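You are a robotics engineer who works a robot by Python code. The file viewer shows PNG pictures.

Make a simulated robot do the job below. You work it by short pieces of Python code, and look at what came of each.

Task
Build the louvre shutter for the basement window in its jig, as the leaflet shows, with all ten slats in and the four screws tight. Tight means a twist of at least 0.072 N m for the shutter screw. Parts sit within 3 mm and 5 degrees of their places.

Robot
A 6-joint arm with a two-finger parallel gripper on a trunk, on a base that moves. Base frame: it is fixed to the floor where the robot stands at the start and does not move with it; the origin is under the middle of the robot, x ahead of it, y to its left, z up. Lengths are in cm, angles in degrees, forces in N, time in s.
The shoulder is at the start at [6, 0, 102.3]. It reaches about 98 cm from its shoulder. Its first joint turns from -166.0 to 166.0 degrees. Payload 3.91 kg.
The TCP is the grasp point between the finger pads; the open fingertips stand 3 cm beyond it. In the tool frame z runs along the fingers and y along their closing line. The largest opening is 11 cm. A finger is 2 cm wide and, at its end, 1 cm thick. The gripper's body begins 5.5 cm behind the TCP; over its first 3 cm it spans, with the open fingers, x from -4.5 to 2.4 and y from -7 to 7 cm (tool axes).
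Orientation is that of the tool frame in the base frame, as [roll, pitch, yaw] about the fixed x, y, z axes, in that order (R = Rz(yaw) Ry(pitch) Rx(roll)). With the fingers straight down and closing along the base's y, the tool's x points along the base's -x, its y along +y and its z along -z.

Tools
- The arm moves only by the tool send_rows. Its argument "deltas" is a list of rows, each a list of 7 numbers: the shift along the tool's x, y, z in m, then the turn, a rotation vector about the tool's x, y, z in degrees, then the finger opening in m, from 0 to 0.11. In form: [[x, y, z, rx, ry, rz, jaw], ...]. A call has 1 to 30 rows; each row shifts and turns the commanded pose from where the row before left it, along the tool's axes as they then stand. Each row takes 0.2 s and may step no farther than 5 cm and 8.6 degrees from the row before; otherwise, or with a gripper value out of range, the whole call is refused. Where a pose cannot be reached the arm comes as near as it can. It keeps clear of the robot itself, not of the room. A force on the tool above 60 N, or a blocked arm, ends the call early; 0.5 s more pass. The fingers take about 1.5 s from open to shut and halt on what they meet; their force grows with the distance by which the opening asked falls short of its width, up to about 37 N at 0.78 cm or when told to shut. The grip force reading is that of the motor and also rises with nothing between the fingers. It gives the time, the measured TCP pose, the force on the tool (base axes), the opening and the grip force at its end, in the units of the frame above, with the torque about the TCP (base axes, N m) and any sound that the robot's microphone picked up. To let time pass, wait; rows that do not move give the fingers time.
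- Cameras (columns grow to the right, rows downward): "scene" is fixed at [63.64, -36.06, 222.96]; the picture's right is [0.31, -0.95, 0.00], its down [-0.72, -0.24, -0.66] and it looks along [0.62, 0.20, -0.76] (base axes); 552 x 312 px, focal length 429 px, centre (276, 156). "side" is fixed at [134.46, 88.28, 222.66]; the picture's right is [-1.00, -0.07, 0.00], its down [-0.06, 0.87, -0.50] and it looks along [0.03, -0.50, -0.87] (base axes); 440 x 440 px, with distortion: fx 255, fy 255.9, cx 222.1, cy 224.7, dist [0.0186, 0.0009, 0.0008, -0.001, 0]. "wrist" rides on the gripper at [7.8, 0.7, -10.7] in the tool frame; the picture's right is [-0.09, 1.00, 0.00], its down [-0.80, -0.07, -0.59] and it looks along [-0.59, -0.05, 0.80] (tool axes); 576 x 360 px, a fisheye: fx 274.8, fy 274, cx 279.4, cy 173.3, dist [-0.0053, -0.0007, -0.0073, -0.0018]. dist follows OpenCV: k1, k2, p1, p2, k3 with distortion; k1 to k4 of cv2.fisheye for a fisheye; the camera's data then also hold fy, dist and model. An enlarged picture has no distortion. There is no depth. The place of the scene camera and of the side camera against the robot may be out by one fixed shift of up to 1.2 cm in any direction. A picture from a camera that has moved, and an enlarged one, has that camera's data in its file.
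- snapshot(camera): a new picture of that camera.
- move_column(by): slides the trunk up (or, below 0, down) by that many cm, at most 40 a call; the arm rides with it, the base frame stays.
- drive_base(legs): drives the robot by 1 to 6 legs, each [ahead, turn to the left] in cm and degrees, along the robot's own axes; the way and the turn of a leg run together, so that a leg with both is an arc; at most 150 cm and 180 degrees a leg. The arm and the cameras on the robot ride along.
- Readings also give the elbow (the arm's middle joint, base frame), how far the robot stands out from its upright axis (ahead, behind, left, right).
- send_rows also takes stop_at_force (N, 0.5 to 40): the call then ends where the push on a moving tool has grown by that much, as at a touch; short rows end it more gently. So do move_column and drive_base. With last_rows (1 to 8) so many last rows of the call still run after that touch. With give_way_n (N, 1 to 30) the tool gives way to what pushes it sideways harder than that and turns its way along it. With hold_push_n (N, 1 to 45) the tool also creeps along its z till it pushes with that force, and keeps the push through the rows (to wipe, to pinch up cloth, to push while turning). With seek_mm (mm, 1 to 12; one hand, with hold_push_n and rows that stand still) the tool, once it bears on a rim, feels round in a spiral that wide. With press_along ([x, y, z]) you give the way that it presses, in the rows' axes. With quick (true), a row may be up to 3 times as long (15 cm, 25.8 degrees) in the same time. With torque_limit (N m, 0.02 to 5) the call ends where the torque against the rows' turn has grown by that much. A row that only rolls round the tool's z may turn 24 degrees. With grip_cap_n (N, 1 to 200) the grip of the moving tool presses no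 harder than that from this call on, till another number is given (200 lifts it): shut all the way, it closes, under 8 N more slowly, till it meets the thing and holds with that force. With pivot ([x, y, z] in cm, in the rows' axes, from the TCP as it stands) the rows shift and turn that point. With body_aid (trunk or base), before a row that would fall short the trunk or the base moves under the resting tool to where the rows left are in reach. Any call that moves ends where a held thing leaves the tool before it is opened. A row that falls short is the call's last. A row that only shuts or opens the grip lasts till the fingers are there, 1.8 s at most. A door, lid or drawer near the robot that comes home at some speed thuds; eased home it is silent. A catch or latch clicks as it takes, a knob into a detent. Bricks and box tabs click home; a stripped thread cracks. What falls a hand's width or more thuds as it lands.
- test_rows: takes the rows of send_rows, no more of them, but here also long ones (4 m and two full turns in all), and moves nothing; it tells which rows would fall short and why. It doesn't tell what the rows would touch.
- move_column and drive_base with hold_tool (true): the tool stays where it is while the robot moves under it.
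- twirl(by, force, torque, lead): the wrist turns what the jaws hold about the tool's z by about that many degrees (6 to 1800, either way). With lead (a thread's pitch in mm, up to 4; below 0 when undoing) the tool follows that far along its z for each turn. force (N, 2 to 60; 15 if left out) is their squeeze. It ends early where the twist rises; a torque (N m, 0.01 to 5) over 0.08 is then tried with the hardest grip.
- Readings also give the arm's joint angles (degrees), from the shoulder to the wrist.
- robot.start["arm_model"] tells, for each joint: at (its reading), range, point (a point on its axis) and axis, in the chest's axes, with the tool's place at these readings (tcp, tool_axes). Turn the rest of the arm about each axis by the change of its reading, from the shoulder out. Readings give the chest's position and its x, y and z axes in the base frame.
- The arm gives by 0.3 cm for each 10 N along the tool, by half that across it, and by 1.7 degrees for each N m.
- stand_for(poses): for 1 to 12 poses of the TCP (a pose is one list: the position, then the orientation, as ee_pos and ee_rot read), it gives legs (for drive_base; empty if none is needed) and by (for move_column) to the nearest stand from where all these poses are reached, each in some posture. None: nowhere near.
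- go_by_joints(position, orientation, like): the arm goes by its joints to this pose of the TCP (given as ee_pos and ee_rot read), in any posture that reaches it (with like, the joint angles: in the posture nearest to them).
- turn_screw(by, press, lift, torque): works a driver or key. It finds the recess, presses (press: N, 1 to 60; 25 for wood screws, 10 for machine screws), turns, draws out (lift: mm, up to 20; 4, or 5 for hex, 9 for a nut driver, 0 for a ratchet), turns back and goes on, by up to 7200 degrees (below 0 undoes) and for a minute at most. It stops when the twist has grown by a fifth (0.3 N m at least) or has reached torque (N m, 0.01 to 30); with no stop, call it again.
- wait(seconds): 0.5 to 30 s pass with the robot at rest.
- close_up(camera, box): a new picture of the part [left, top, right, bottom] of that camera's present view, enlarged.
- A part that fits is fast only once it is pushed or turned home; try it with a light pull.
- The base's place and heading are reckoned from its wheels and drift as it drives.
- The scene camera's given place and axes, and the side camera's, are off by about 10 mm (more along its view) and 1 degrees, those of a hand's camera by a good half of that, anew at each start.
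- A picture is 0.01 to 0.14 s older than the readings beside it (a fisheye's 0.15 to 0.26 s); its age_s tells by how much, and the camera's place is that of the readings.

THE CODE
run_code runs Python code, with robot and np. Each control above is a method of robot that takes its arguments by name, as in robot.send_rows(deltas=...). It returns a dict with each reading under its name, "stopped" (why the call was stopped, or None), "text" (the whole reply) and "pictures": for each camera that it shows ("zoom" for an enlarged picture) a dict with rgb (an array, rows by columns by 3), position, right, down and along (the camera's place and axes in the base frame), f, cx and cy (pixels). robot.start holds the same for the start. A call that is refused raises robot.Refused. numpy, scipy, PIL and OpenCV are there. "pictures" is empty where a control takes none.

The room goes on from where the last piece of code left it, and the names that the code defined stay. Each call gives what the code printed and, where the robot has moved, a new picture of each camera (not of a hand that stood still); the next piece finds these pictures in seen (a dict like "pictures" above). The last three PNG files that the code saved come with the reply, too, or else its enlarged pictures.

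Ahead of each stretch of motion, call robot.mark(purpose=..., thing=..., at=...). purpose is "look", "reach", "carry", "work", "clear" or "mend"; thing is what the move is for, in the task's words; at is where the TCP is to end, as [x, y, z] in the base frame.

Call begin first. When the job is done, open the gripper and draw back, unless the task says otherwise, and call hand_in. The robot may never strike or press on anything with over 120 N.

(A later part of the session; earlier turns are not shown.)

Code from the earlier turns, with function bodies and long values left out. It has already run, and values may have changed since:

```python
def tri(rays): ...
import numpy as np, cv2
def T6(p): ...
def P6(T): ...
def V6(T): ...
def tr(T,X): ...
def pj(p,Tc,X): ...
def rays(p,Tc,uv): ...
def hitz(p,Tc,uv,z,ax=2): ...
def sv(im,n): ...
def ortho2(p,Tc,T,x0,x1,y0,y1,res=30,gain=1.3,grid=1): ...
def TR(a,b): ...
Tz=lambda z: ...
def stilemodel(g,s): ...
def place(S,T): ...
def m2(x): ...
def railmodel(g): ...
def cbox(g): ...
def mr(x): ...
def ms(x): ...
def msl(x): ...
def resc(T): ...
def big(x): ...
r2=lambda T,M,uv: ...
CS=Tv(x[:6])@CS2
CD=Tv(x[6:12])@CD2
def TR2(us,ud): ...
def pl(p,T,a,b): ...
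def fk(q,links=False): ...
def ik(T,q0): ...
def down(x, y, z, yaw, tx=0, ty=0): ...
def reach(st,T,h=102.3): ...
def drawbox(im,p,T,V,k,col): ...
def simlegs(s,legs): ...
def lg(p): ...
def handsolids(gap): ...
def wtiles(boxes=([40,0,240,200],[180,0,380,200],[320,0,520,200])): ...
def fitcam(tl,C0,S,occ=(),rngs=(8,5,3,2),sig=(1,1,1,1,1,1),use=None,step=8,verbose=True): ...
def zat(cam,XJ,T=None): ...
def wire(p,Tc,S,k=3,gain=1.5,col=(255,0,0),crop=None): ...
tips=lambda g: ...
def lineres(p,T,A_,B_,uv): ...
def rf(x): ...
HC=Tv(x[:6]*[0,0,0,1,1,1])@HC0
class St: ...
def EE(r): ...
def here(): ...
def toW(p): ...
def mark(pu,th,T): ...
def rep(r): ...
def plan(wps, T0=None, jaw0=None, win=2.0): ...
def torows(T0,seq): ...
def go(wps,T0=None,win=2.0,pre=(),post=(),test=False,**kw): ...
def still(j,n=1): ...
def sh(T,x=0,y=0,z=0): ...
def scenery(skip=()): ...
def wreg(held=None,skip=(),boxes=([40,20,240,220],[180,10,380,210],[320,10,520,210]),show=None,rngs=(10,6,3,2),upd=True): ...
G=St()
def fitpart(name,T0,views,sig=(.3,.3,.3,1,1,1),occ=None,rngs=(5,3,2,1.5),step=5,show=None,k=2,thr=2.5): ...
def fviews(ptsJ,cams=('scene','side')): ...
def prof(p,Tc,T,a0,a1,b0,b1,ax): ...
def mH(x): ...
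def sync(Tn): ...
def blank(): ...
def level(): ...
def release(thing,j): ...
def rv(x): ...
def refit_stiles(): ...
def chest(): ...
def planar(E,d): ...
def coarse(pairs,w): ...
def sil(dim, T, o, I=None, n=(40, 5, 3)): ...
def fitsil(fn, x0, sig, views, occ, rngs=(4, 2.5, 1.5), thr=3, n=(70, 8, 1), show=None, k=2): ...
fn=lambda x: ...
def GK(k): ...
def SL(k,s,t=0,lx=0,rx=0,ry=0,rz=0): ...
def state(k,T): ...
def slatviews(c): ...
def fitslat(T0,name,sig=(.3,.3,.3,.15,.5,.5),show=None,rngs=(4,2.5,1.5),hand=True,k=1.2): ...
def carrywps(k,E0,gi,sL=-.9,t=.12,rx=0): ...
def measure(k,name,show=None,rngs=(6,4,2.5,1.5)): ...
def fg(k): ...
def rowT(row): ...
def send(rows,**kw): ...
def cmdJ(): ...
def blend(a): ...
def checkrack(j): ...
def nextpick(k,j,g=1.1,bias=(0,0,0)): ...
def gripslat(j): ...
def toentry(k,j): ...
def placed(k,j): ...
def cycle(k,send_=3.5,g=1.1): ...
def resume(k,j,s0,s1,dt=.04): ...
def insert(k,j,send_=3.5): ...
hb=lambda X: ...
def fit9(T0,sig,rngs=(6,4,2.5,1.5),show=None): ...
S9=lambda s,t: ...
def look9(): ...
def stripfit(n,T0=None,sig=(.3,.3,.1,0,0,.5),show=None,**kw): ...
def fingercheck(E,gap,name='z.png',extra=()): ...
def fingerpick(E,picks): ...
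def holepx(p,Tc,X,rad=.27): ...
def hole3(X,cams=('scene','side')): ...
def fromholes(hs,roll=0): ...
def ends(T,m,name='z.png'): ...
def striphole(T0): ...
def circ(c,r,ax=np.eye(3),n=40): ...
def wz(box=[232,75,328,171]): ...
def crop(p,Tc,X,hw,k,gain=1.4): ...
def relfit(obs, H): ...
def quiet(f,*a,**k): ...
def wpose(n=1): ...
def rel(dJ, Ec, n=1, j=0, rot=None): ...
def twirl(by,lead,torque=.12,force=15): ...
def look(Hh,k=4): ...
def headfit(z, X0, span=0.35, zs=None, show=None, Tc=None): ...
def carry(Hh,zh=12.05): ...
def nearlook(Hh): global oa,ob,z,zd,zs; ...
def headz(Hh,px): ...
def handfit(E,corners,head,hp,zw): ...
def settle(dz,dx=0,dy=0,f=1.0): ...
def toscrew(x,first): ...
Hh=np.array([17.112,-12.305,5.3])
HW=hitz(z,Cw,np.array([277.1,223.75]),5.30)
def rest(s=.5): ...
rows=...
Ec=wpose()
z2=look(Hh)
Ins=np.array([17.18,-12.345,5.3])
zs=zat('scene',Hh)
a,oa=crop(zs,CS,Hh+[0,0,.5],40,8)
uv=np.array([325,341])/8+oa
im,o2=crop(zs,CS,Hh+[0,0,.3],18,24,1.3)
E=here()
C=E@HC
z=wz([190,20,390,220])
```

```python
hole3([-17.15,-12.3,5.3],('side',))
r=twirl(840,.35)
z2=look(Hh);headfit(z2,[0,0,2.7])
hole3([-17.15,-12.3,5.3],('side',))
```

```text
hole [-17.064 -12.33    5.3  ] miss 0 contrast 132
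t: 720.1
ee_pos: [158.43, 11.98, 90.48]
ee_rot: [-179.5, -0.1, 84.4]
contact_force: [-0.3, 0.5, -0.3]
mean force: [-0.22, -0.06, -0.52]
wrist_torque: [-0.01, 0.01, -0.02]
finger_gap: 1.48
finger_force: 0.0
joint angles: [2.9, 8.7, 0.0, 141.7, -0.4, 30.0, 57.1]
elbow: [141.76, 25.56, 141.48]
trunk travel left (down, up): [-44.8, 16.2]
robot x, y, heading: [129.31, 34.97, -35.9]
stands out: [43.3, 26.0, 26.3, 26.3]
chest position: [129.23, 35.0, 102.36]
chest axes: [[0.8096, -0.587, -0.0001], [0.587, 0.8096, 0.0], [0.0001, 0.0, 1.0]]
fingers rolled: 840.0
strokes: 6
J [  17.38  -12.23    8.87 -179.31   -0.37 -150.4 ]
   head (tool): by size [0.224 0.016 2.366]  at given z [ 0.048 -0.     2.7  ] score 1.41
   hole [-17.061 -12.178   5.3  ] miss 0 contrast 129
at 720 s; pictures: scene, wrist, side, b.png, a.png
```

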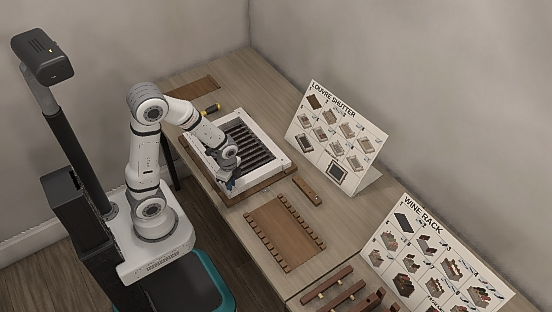

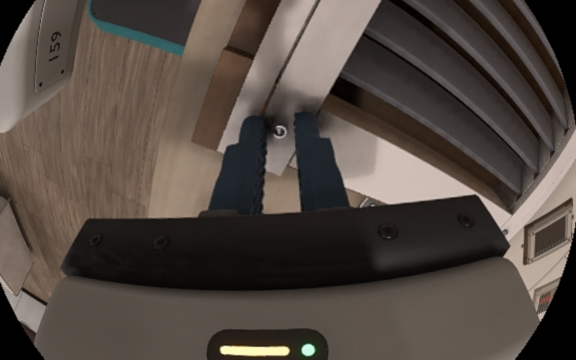

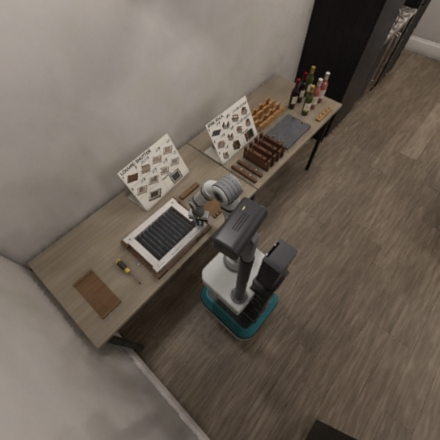

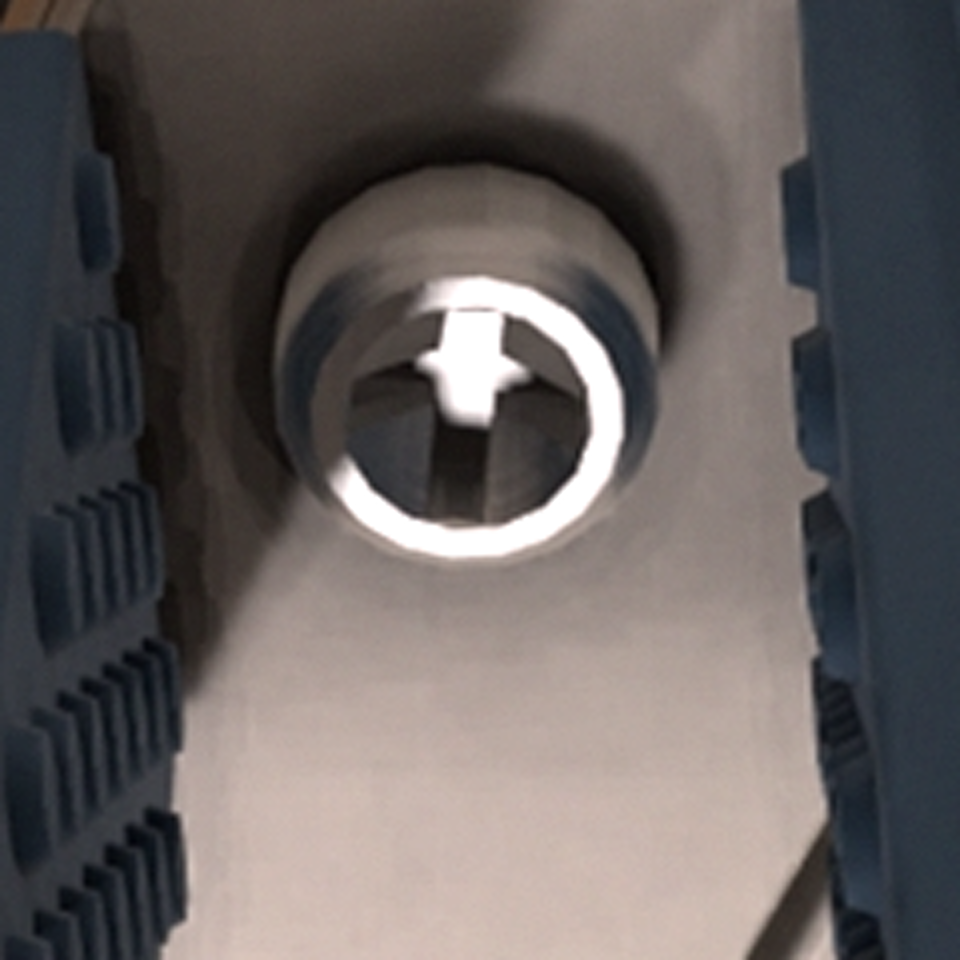

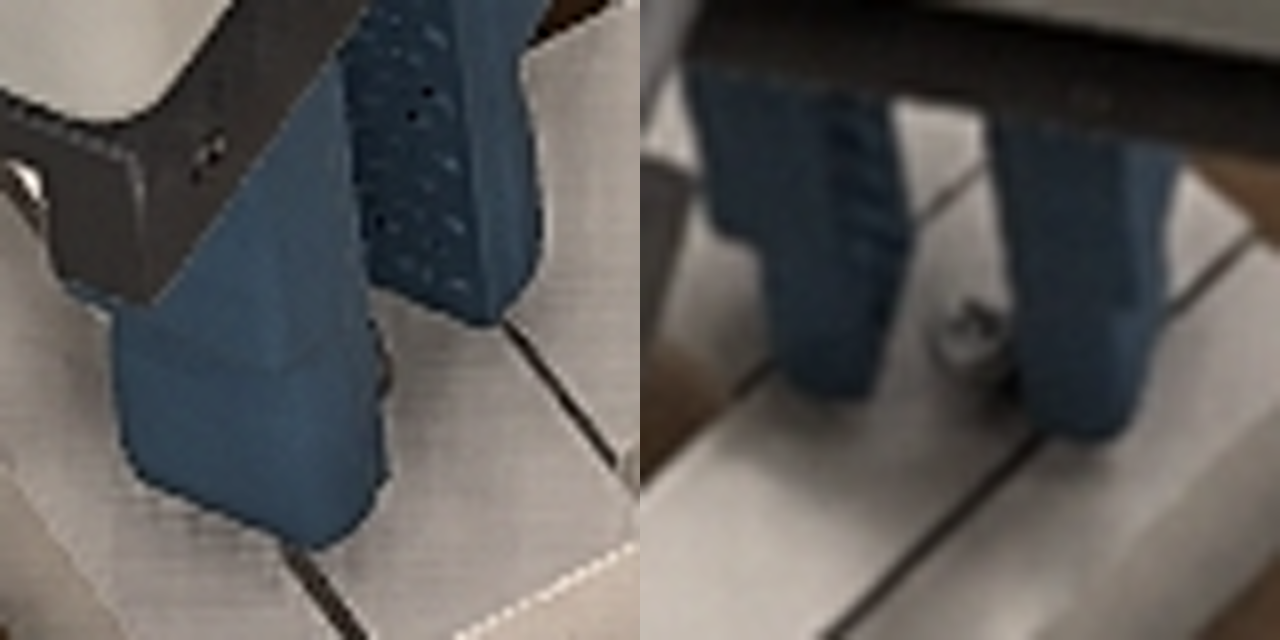

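```python
G.S3=here().copy()
mark('clear','screw',sh(here(),z=1.8))
def toscrew(x,first):
    Th=down(x,13.6,7.5,-90);mark('reach','screw',sh(Th,z=-1.2))
    return go(first+[(down(x-1.0,12.4,10.0,-90),2.0,3.6),(Th,2.0,1.3)],post=still(2.0))
r=toscrew(39.08,[(sh(cmdJ(),z=2.2),2.0,1.1)])
Ew=wreg(upd=False,rngs=(8,4,2,1.5))
z=wz([232,50,328,146]);zt=Ew[2,3]-3.7
Xf,Xz=headfit(z,[0,0,zt],show='b.png');print(tr(Ew,Xz).round(3))
zs=zat('scene',Hh);a,oa=crop(zs,CS,Hh+[0,0,.3],25,14,1.2);zd=zat('side',Hh);b,ob=crop(zd,CD,Hh+[0,0,.3],14,25,1.2);sv(np.hstack([a,b]),'a.png');print(oa,ob)
HNL=hole3([-17.1,-12.2,5.3])
```

```text
t 723.6 J [ 39.16  13.67   7.58 179.96   0.2  -90.2 ] F [0.7 0.4 0.7] M [-0.02 -0.03  0.  ] gap 1.99 0.0 q [22, 42, 0, 85, 0, 52, -22] cz 102.36 {}
   reading-cmd (tool) [-0.07 -0.08 -0.08 -0.04 -0.2   0.2 ]
  (samples, inliers, med): [(0, 0, None), (110, 108, 0.29), (382, 263, 0.23)]
  wreg shift [-0.154 -0.223 -0.015] turn [-0.12  0.   -0.09] sd [0.017 0.01  0.015 0.033 0.047 0.016] -> [ 39.01  13.45   7.57 179.96   0.08 -90.29]
   head (tool): by size [-0.128 -0.078  4.022]  at given z [-0.052 -0.071  3.867] score 0.96
[39.074 13.505  3.7  ]
(249, 127) (204, 206)
   hole [-17.061 -12.18    5.275] miss 0.003 contrast 134
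at 724 s; pictures: scene, wrist, side, b.png, a.png
```

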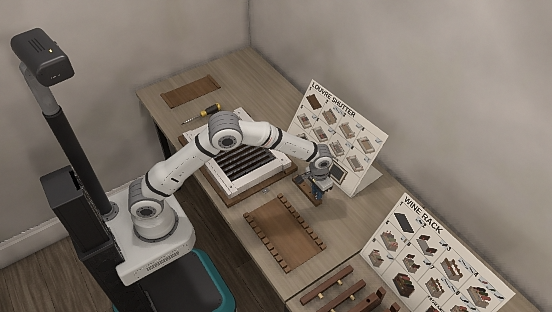

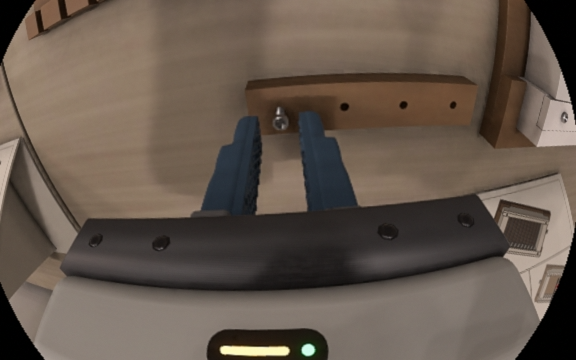

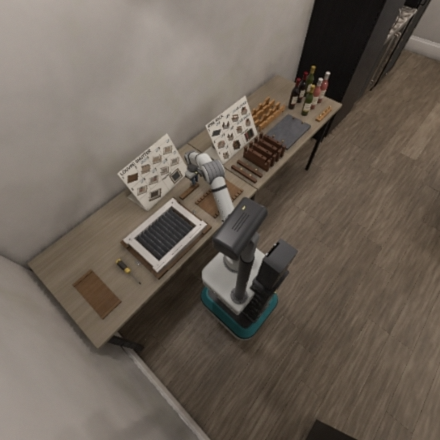

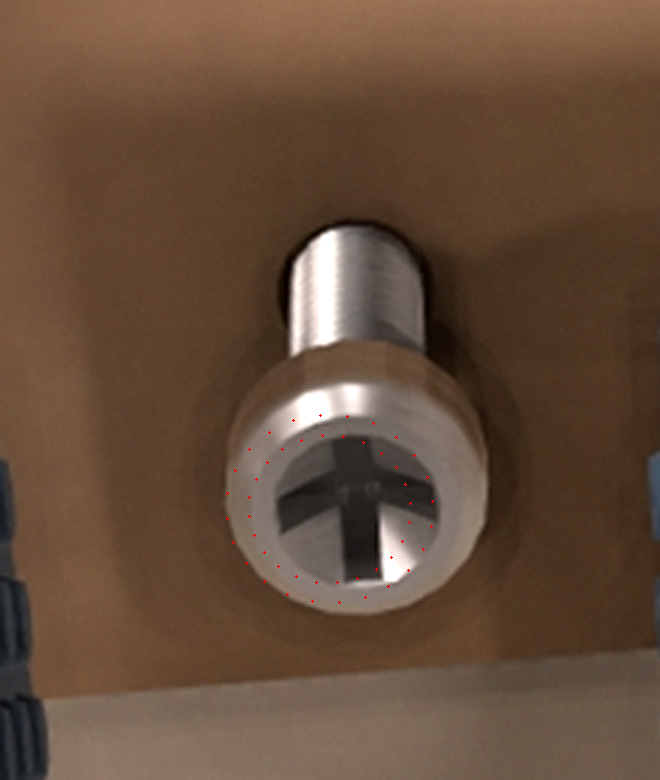

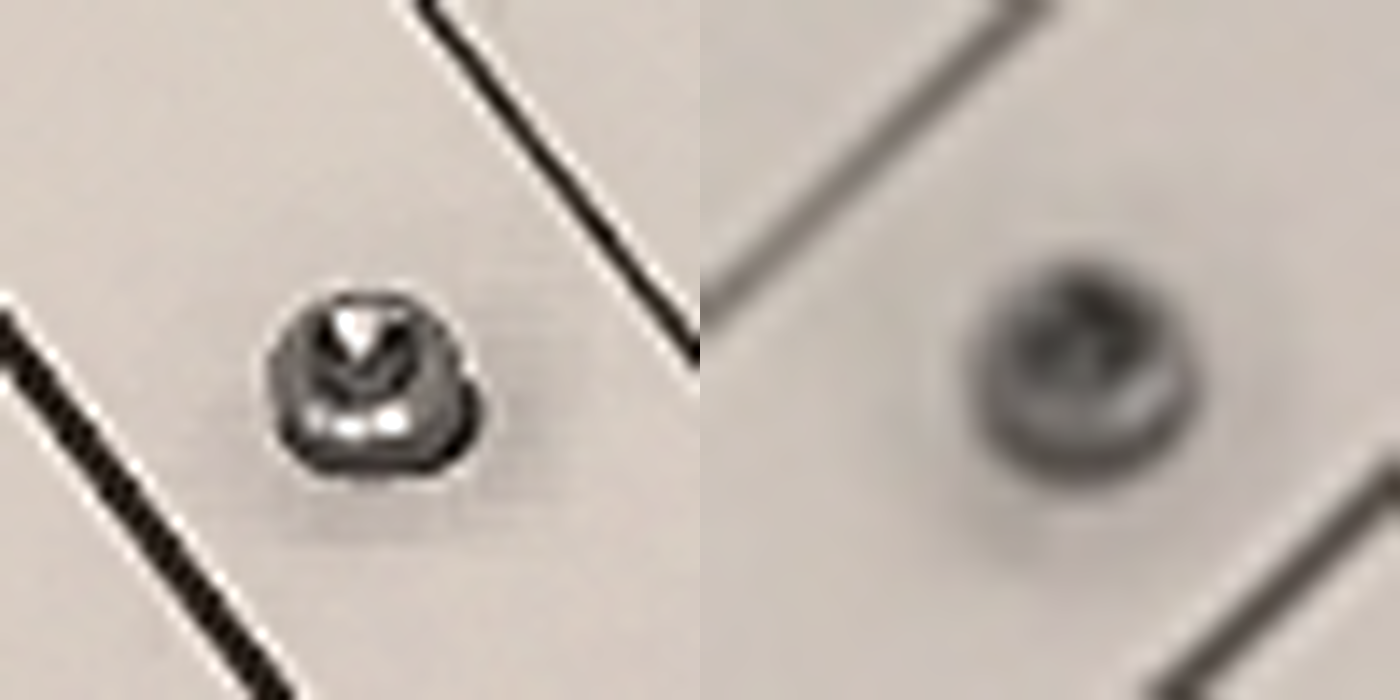

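```python
P3,e=tri([(CS[:3,3],rays(zs,CS,np.array([366,383])/14+oa)),(CD[:3,3],rays(zd,CD,np.array([383,374])/25+ob))]);print('head 3 centre',P3.round(3),np.round(e,3))
r=send(rel([-.01,.07,-1.38],Ew,2,1.8)+still(1.8))
Ew=wreg(upd=False,rngs=(8,4,2,1.5))
z=wz([232,70,328,166]);zt=Ew[2,3]-3.7
Xf,Xz=headfit(z,[0,0,zt-.4],show='b.png');o=HC[:3,3];Xz=o+(Xf-o)*(zt-o[2])/(Xf[2]-o[2]);print(Xz.round(3),tr(Ew,Xz).round(3))
```

```text
head 3 centre [ 17.2   -12.337   5.523] [0.004 0.004]
t 724.6 J [ 39.11  13.63   6.28 179.96   0.2  -90.2 ] F [-0.1 -0.4  0.4] M [-0.01  0.02 -0.  ] gap 1.77 0.0 q [22, 44, 0, 85, 0, 51, -22] cz 102.36 {}
   reading-cmd (tool) [ 0.04 -0.04 -0.16 -0.04 -0.2   0.2 ]
  (samples, inliers, med): [(0, 0, None), (105, 105, 0.32), (316, 231, 0.28)]
  wreg shift [-0.061 -0.084 -0.261] turn [-0.17 -0.01 -0.12] sd [0.018 0.009 0.015 0.036 0.054 0.016] -> [ 39.05  13.54   6.02 179.97   0.03 -90.32]
   head (tool): by size [0.291 0.082 1.812]  at given z [0.231 0.077 1.921] score 1.36
[0.013 0.059 2.321] [38.987 13.534  3.7  ]
at 725 s; pictures: scene, wrist, side, b.png
```

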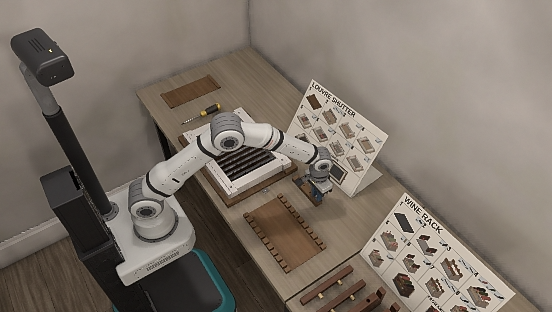

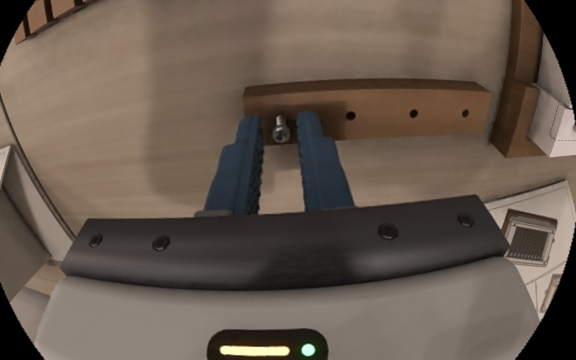

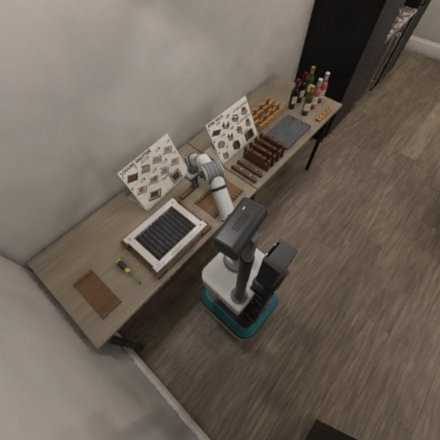

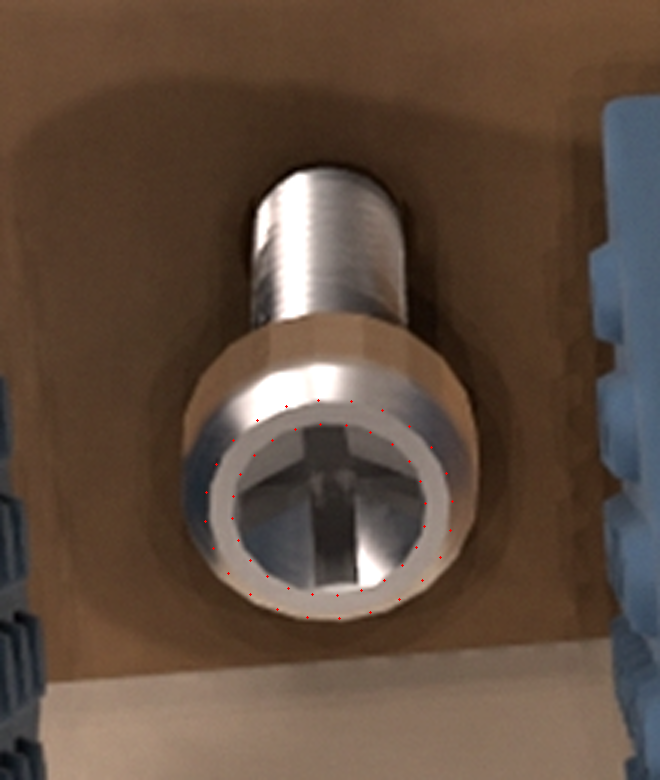

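```python
r=send([[0,0.0004,-0.0008,0,0,0,0.016]]+still(0))
Hh=np.array([-17.061,-12.18,5.3])
def carry(Hh,zh=12.05):
    c=P6(cmdJ());d=np.array(Hh[:2])-c[:2];u=d/np.linalg.norm(d)
    mark('carry','screw',down(Hh[0],Hh[1],8.7,-90))
    return go([(sh(cmdJ(),z=3.4),0,1.2),(down(*(c[:2]+2*u),13.3,-90),0,2.4),(down(*(Hh[:2]-1.5*u),13.3,-90),0,3.8),(down(Hh[0],Hh[1],zh,-90),0,1.2)],post=still(0,2))
if .7<r['finger_gap']<.95:
    r=carry(Hh+[.1,.05,0],12.3)
    nearlook(Hh);print(oa,ob)
```

```text
t 725.6 J [ 39.23  13.69   6.34 179.96   0.2  -90.2 ] F [-0.3  0.3 -0.4] M [ 0.01 -0.   -0.02] gap 0.77 37.0 q [22, 44, 0, 85, 0, 51, -22] cz 102.36 {}
   reading-cmd (tool) [-0.03 -0.2  -0.14 -0.04 -0.2   0.2 ]
t 730.9 J [-16.92 -12.2   12.3  179.86   0.   -89.8 ] F [ 0.4 -0.7 -0.3] M [-0.02 -0.03 -0.01] gap 0.77 36.7 q [-47, 19, 0, 118, 0, 43, 46] cz 102.36 {'mean force': [0.04, 0.12, -0.54]}
   reading-cmd (tool) [-0.13 -0.16 -0.09 -0.18 -0.21 -0.  ]
(246, 118) (199, 200)
at 731 s; pictures: scene, wrist, side, b.png, a.png
```

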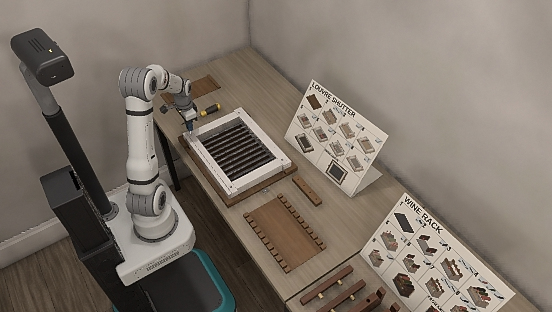

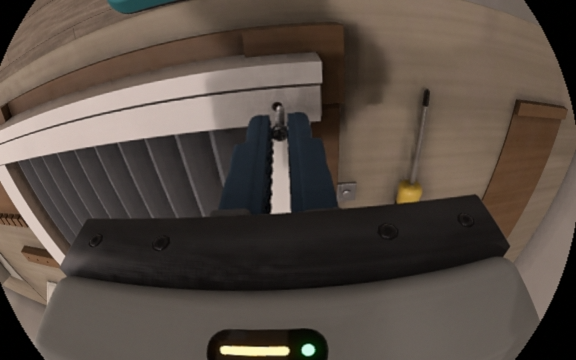

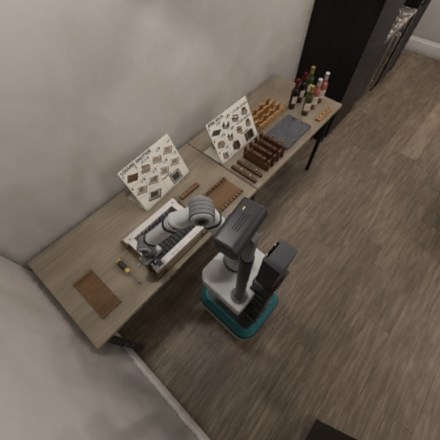

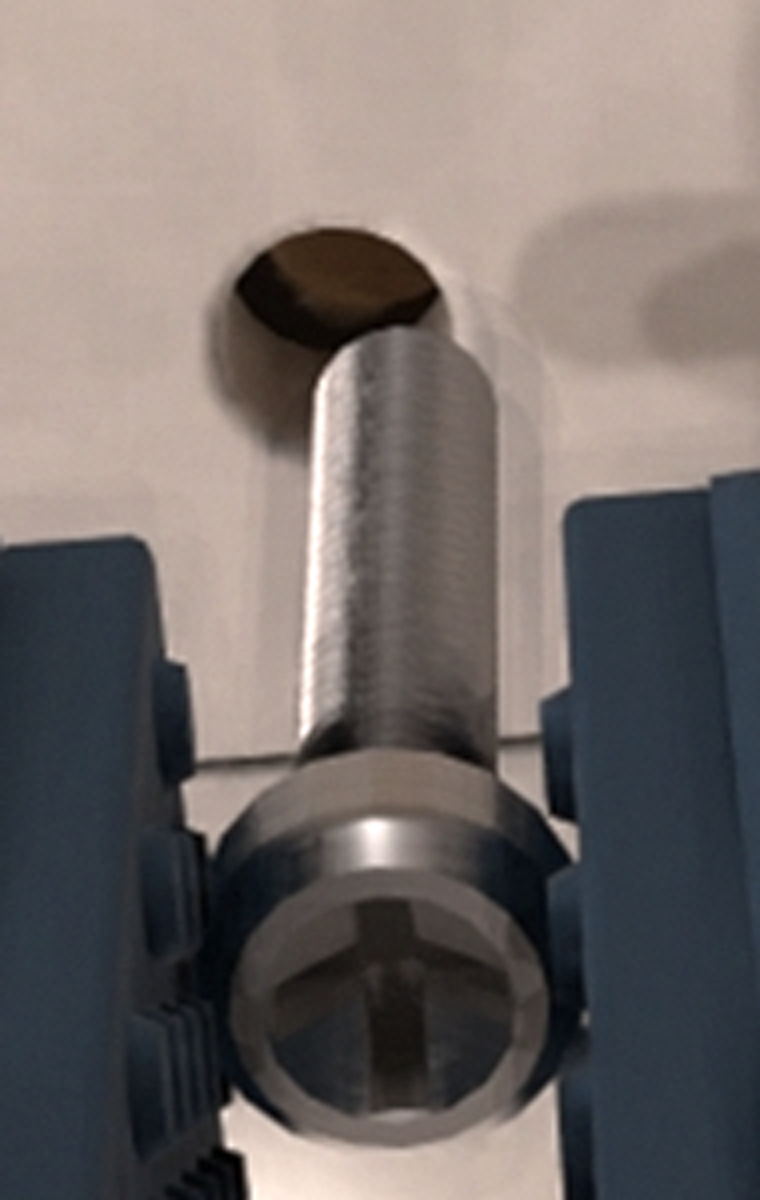

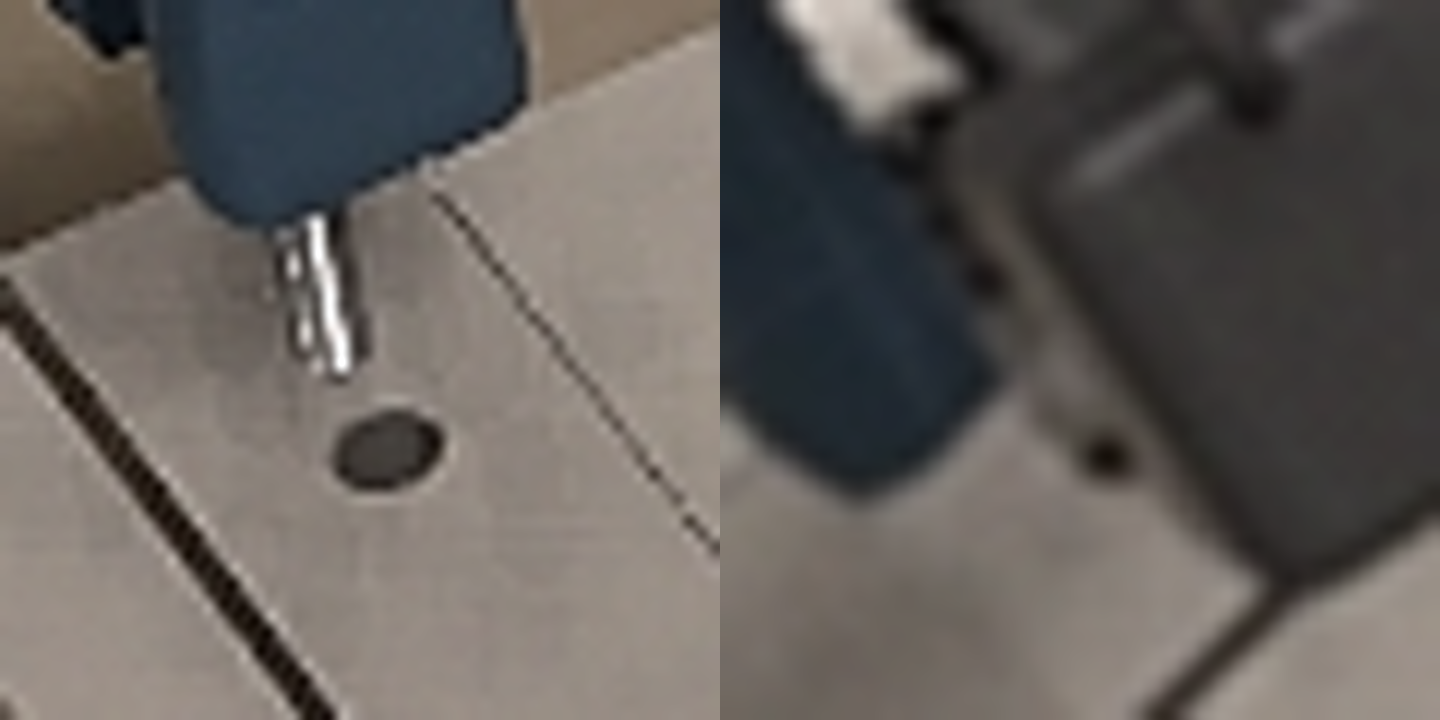

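```python
Cw=here()@HC;Cw[:3,3]+=Hh-hitz(z,Cw,np.array([273.25,235.5]),5.3);Ec=here()
obs=[(z,Cw,np.array([273.25,235.5]),(291.25,252),.7),(zs,CS,np.array([388,451])/12+oa,np.array([331,351])/12+oa,2)]
d,f=relfit(obs,Hh);print(d,f)
if abs(d[:2]).max()<.4 and .5<d[2]<1.3 and abs(f).max()<1.5:
    r=send(rel([-.03-d[0],-.02-d[1],-(d[2]-.3)],Ec,2)+still(0,2),stop_at_force=4)
    nearlook(Hh)
```

```text
[-0.216 -0.122  0.791] [-0.058 -0.302  0.504 -0.514]
t 731.9 J [-16.87 -12.15  11.71 179.86   0.   -89.8 ] F [-1.1  0.5 -0.6] M [-0.01 -0.06  0.02] gap 0.77 36.8 q [-47, 20, 0, 118, 0, 42, 46] cz 102.36 {'mean force': [0.02, -0.62, -0.46]}
   reading-cmd (tool) [-0.08 -0.02  0.01 -0.18 -0.21 -0.  ]
at 732 s; pictures: scene, wrist, side, b.png, a.png
```

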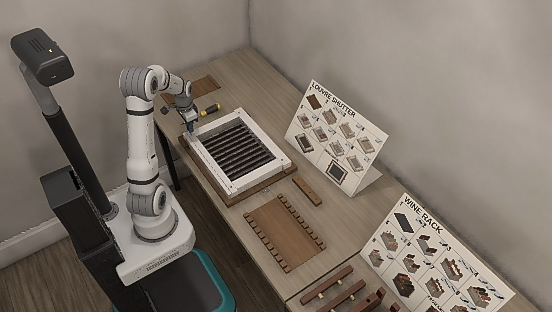

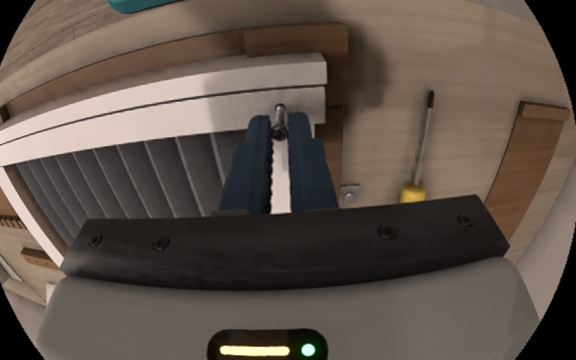

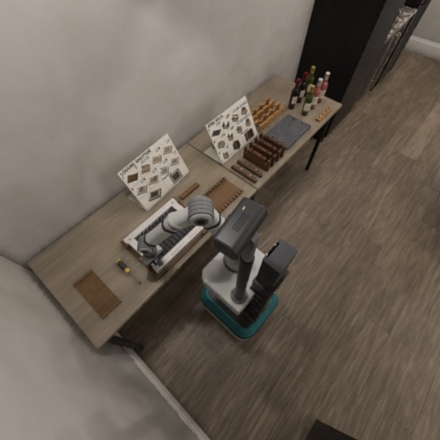

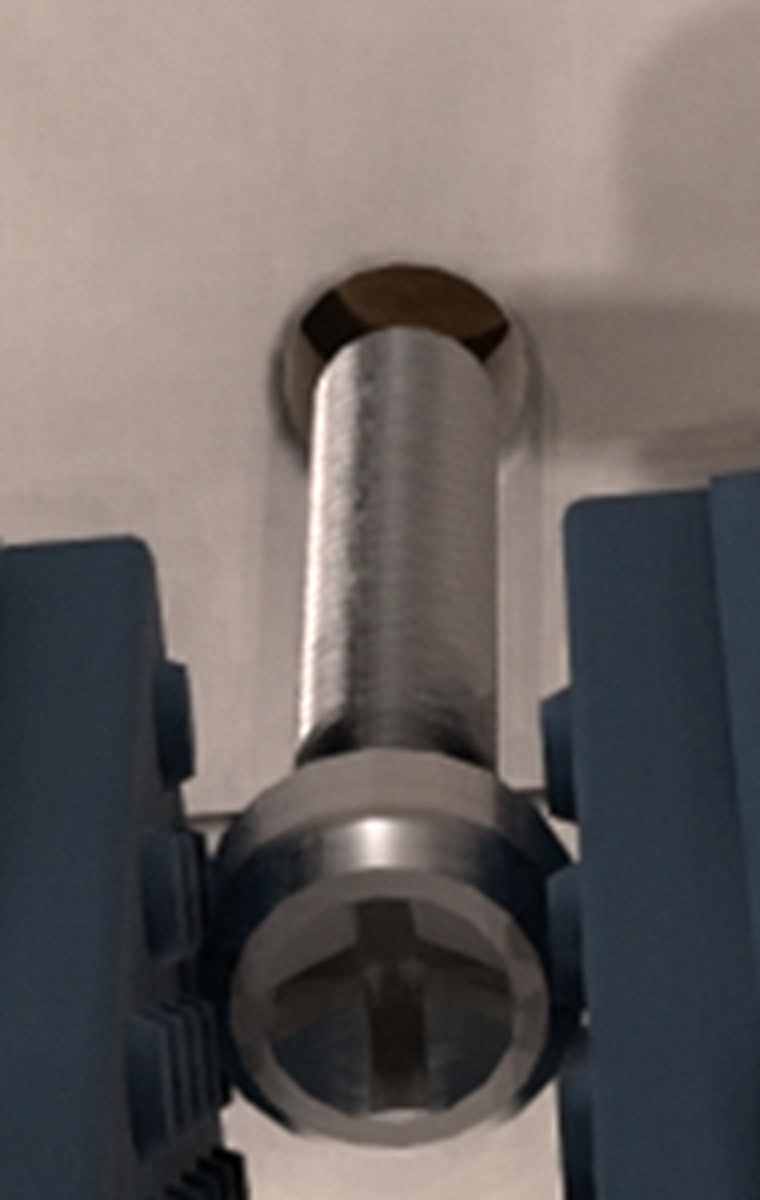

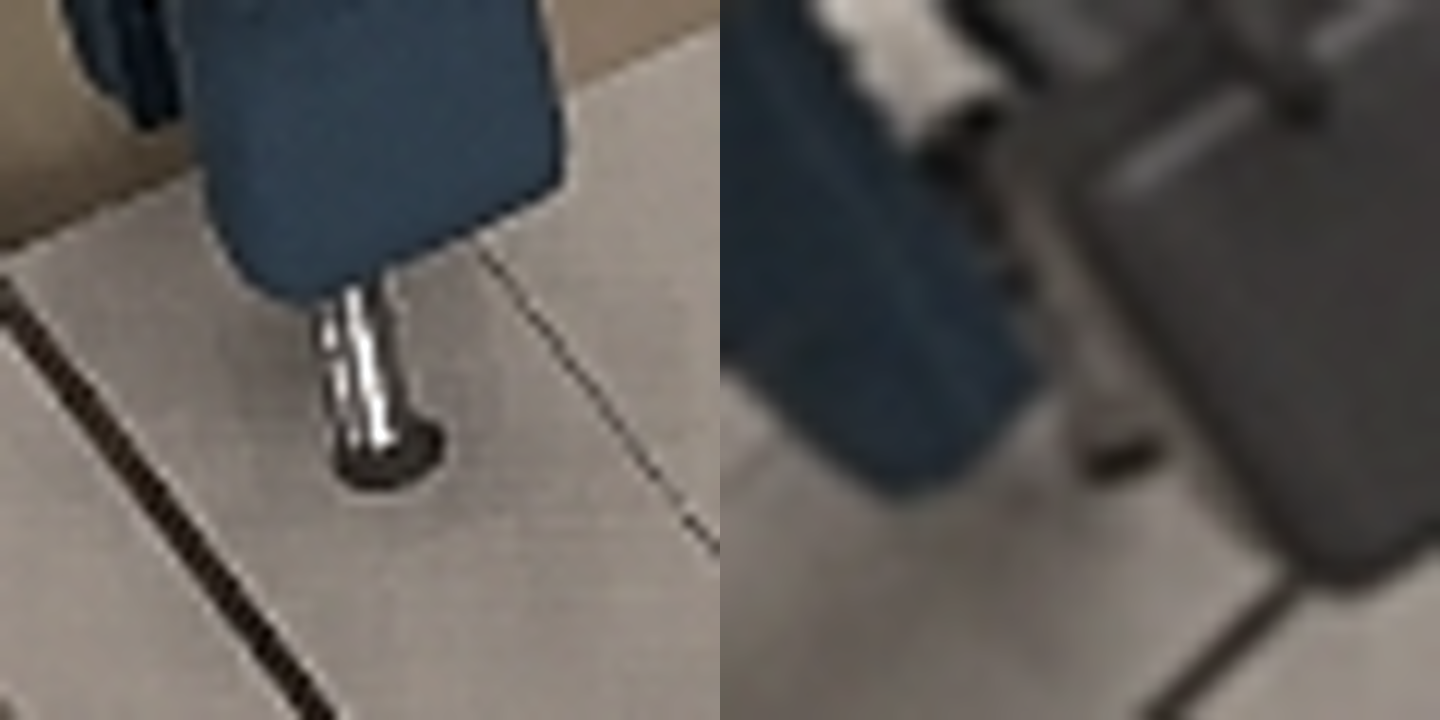

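```python
r=send(rel([0,.01,-.72],Ec,3)+rel([-.17,-.11,-.08],Ec,3)+still(0,2),stop_at_force=5)
nearlook(Hh)
```

```text
t 733.7 J [-17.   -12.22  10.88 179.86   0.   -89.8 ] F [-0.4 -0.2 -1. ] M [-0.02  0.01 -0.04] gap 0.77 37.2 q [-47, 21, 0, 118, 0, 41, 46] cz 102.36 {'mean force': [0.18, 0.17, -0.07]}
   reading-cmd (tool) [-0.11 -0.06  0.04 -0.18 -0.21 -0.  ]
at 734 s; pictures: scene, wrist, side, b.png, a.png
```

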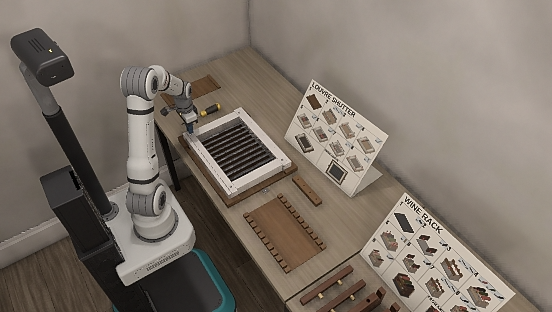

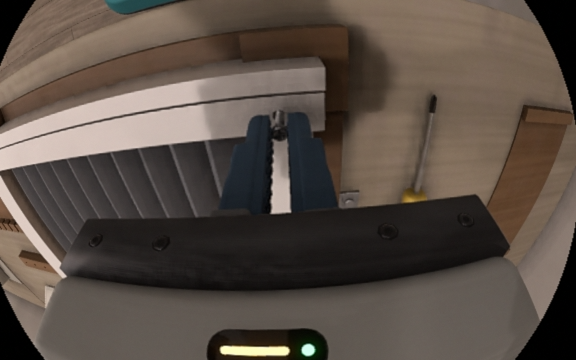

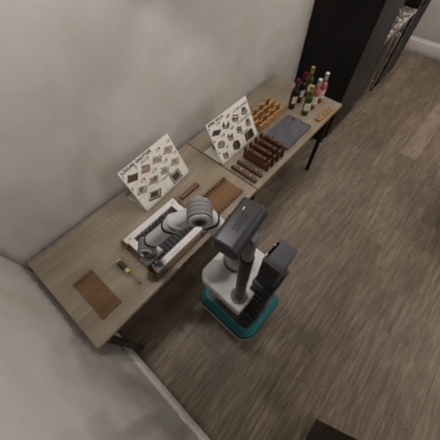

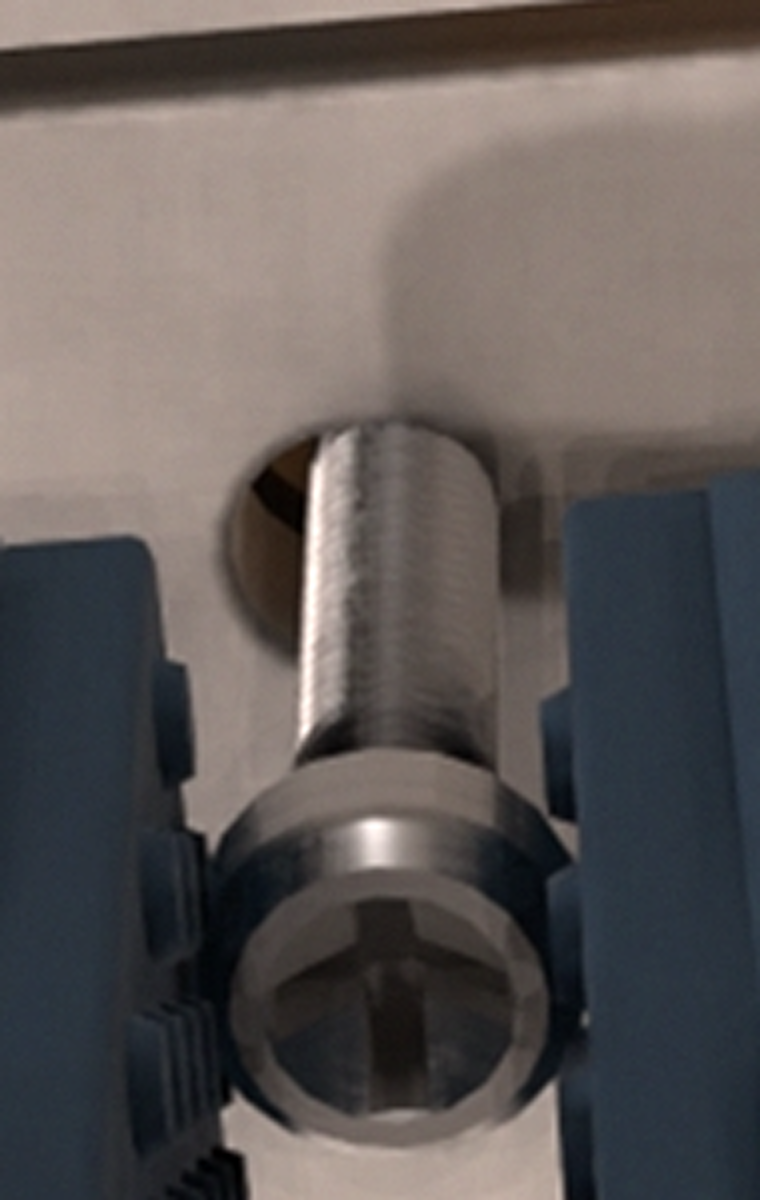

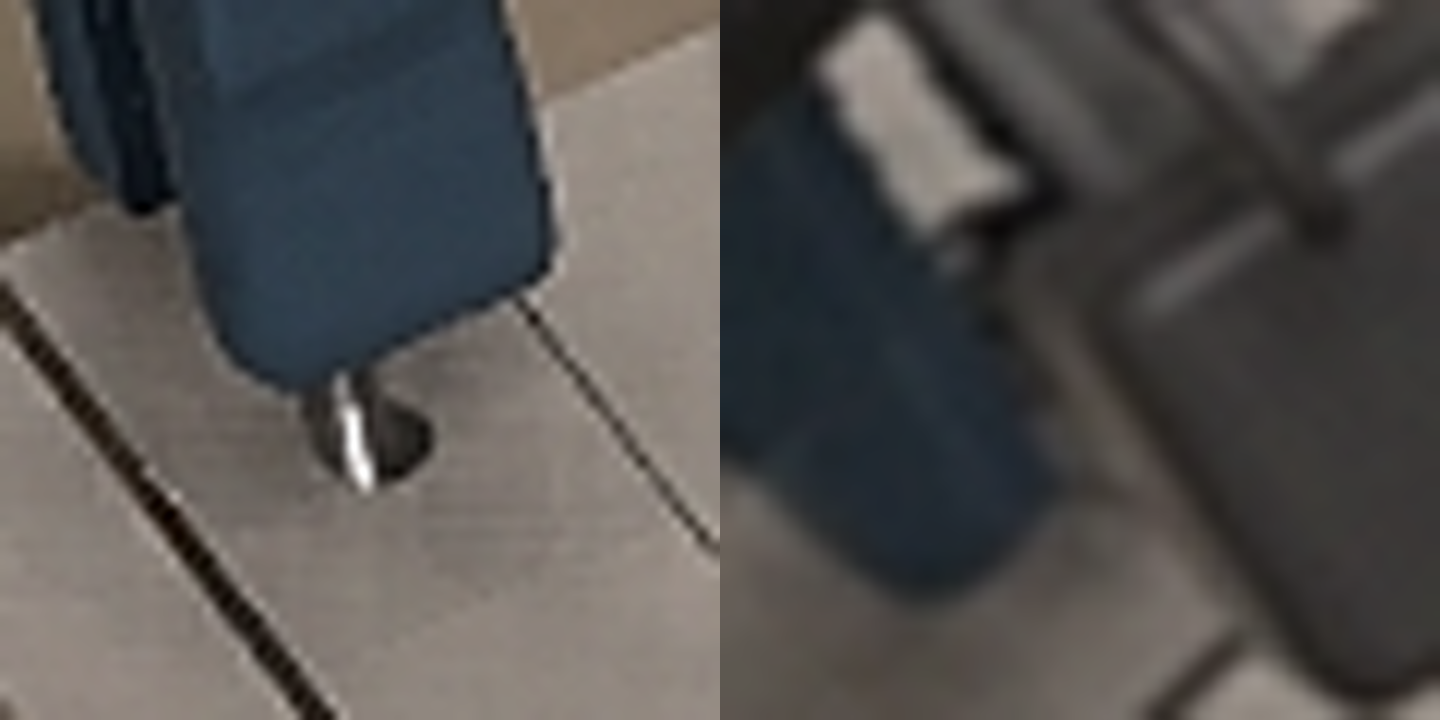

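```python
r=send(rel([.02,-.04,-.45],Ec,3)+rel([0,-.01,-1.05],Ec,4)+rel([0,0,-.8],Ec,8),stop_at_force=4)
Hh=np.array([-17.23,-12.34,5.3])
z2=look(Hh)
```

```text
t 737.2 J [-16.98 -12.31   8.88 179.96   0.   -89.8 ] F [ 0.2 -0.6  0.4] M [ 0.03 -0.02 -0.01] gap 0.77 36.7 q [-47, 23, 0, 119, 0, 38, 46] cz 102.36 {'stopped': "stopped in row 15: the force on the tool changed by as much as was asked; the commanded pose now lies on the row's line, as far along as the tool got"}
   reading-cmd (tool) [ 0.  0. -0. -0.  0. -0.]
at 737 s; pictures: scene, wrist, side, b.png, a.png
```

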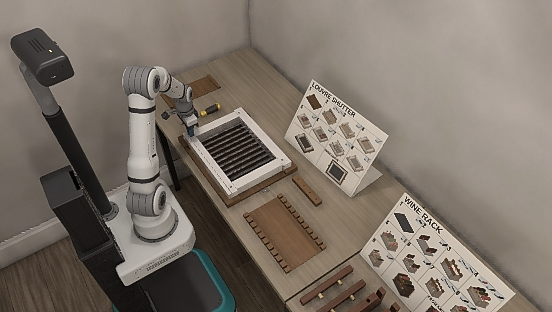

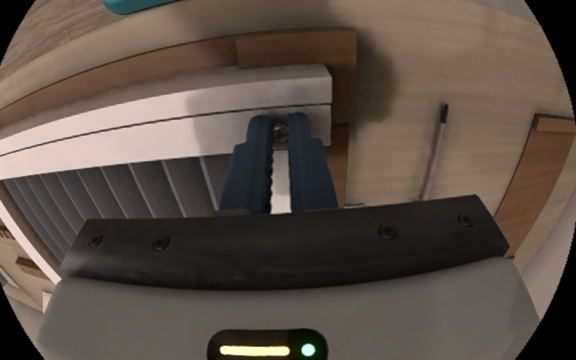

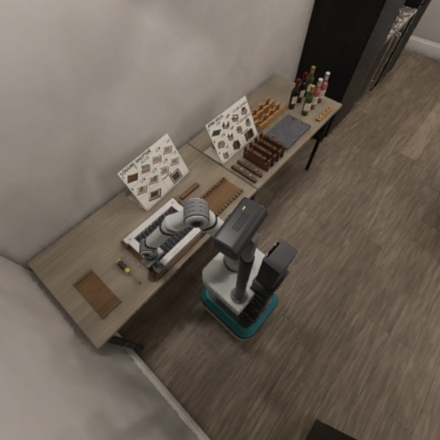

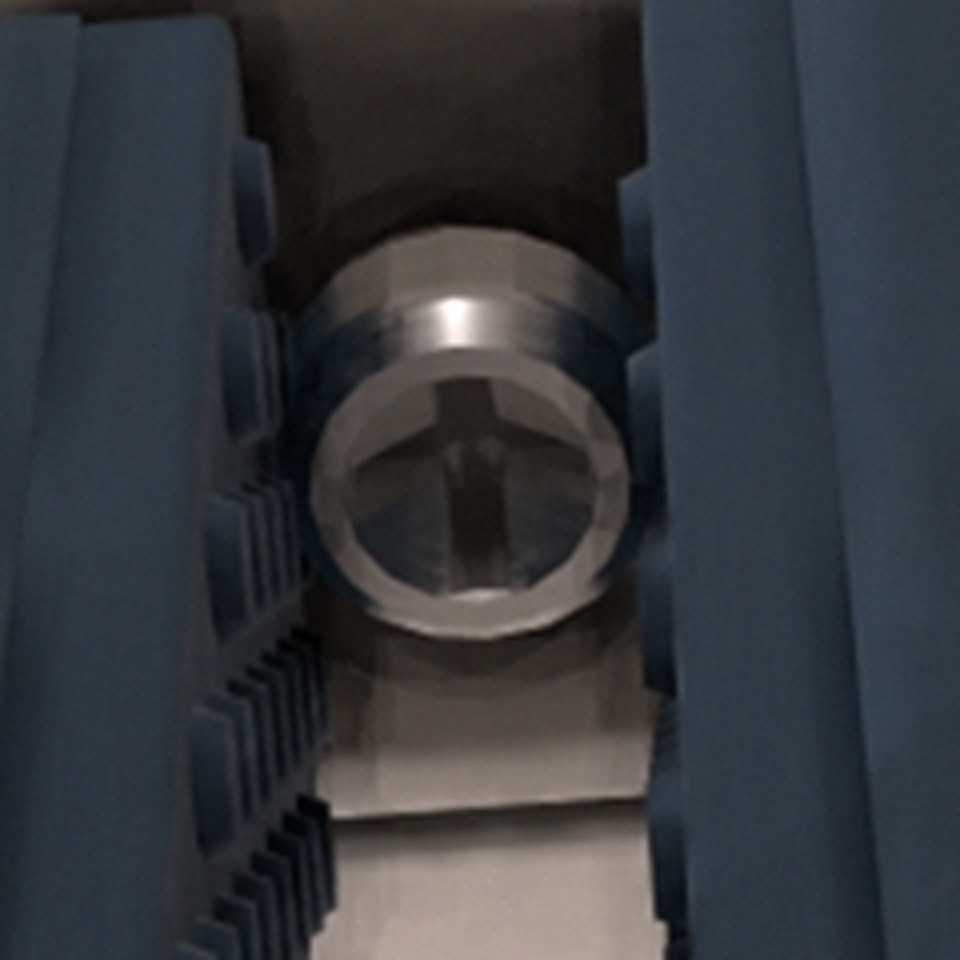

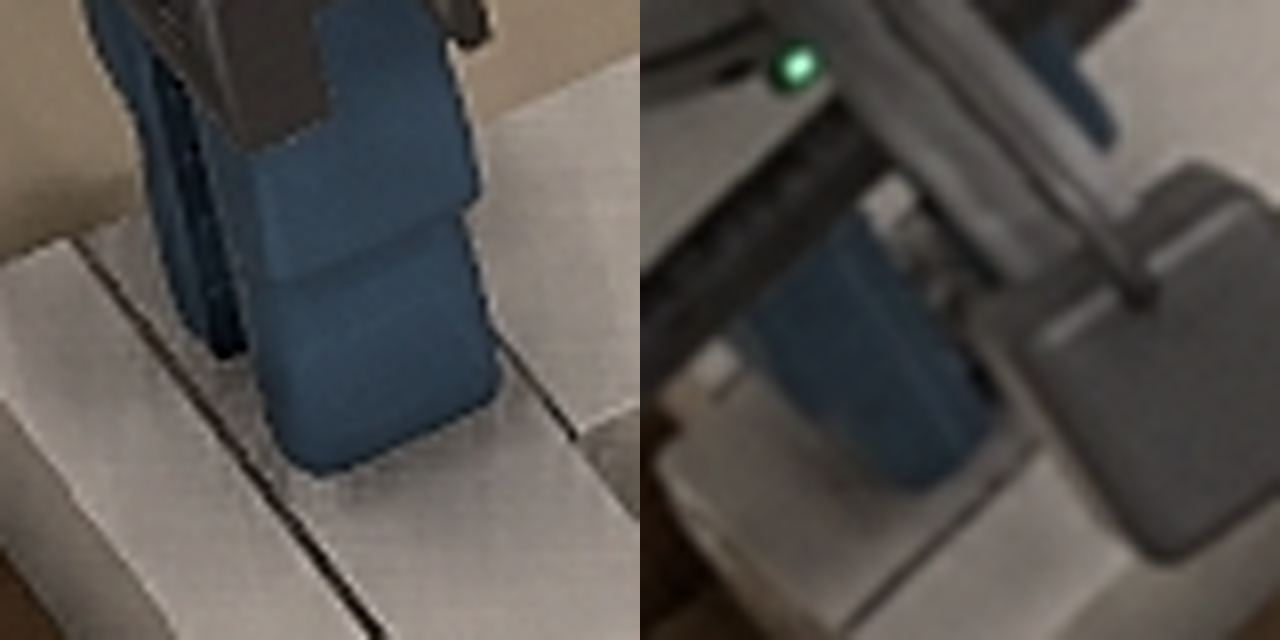

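```python
mark('work','screw',sh(here(),z=-.3))
r=twirl(840,.55)
z2=look(Hh);headfit(z2,[0,0,2.55])
```

```text
t: 790.9
ee_pos: [178.16, 40.13, 90.37]
ee_rot: [-179.6, 0.0, -156.1]
contact_force: [0.8, -0.4, -0.3]
mean force: [-0.05, 0.05, 0.11]
wrist_torque: [-0.03, -0.01, -0.01]
finger_gap: 1.63
finger_force: 0.0
joint angles: [-47.1, 22.9, 0.0, 119.1, -0.6, 38.0, -12.2]
elbow: [152.77, 35.09, 137.57]
trunk travel left (down, up): [-44.8, 16.2]
robot x, y, heading: [129.31, 34.97, -35.9]
stands out: [42.7, 26.0, 38.8, 26.3]
chest position: [129.23, 35.0, 102.36]
chest axes: [[0.8096, -0.587, -0.0001], [0.587, 0.8096, -0.0001], [0.0001, 0.0, 1.0]]
fingers rolled: 840.0
strokes: 7
J [ -16.99  -12.33    8.84 -179.93   -0.03  -30.9 ]
   head (tool): by size [0.153 0.018 2.157]  at given z [-0.06  -0.001  2.55 ] score 1.26
at 791 s; pictures: scene, wrist, side, b.png, a.png
```

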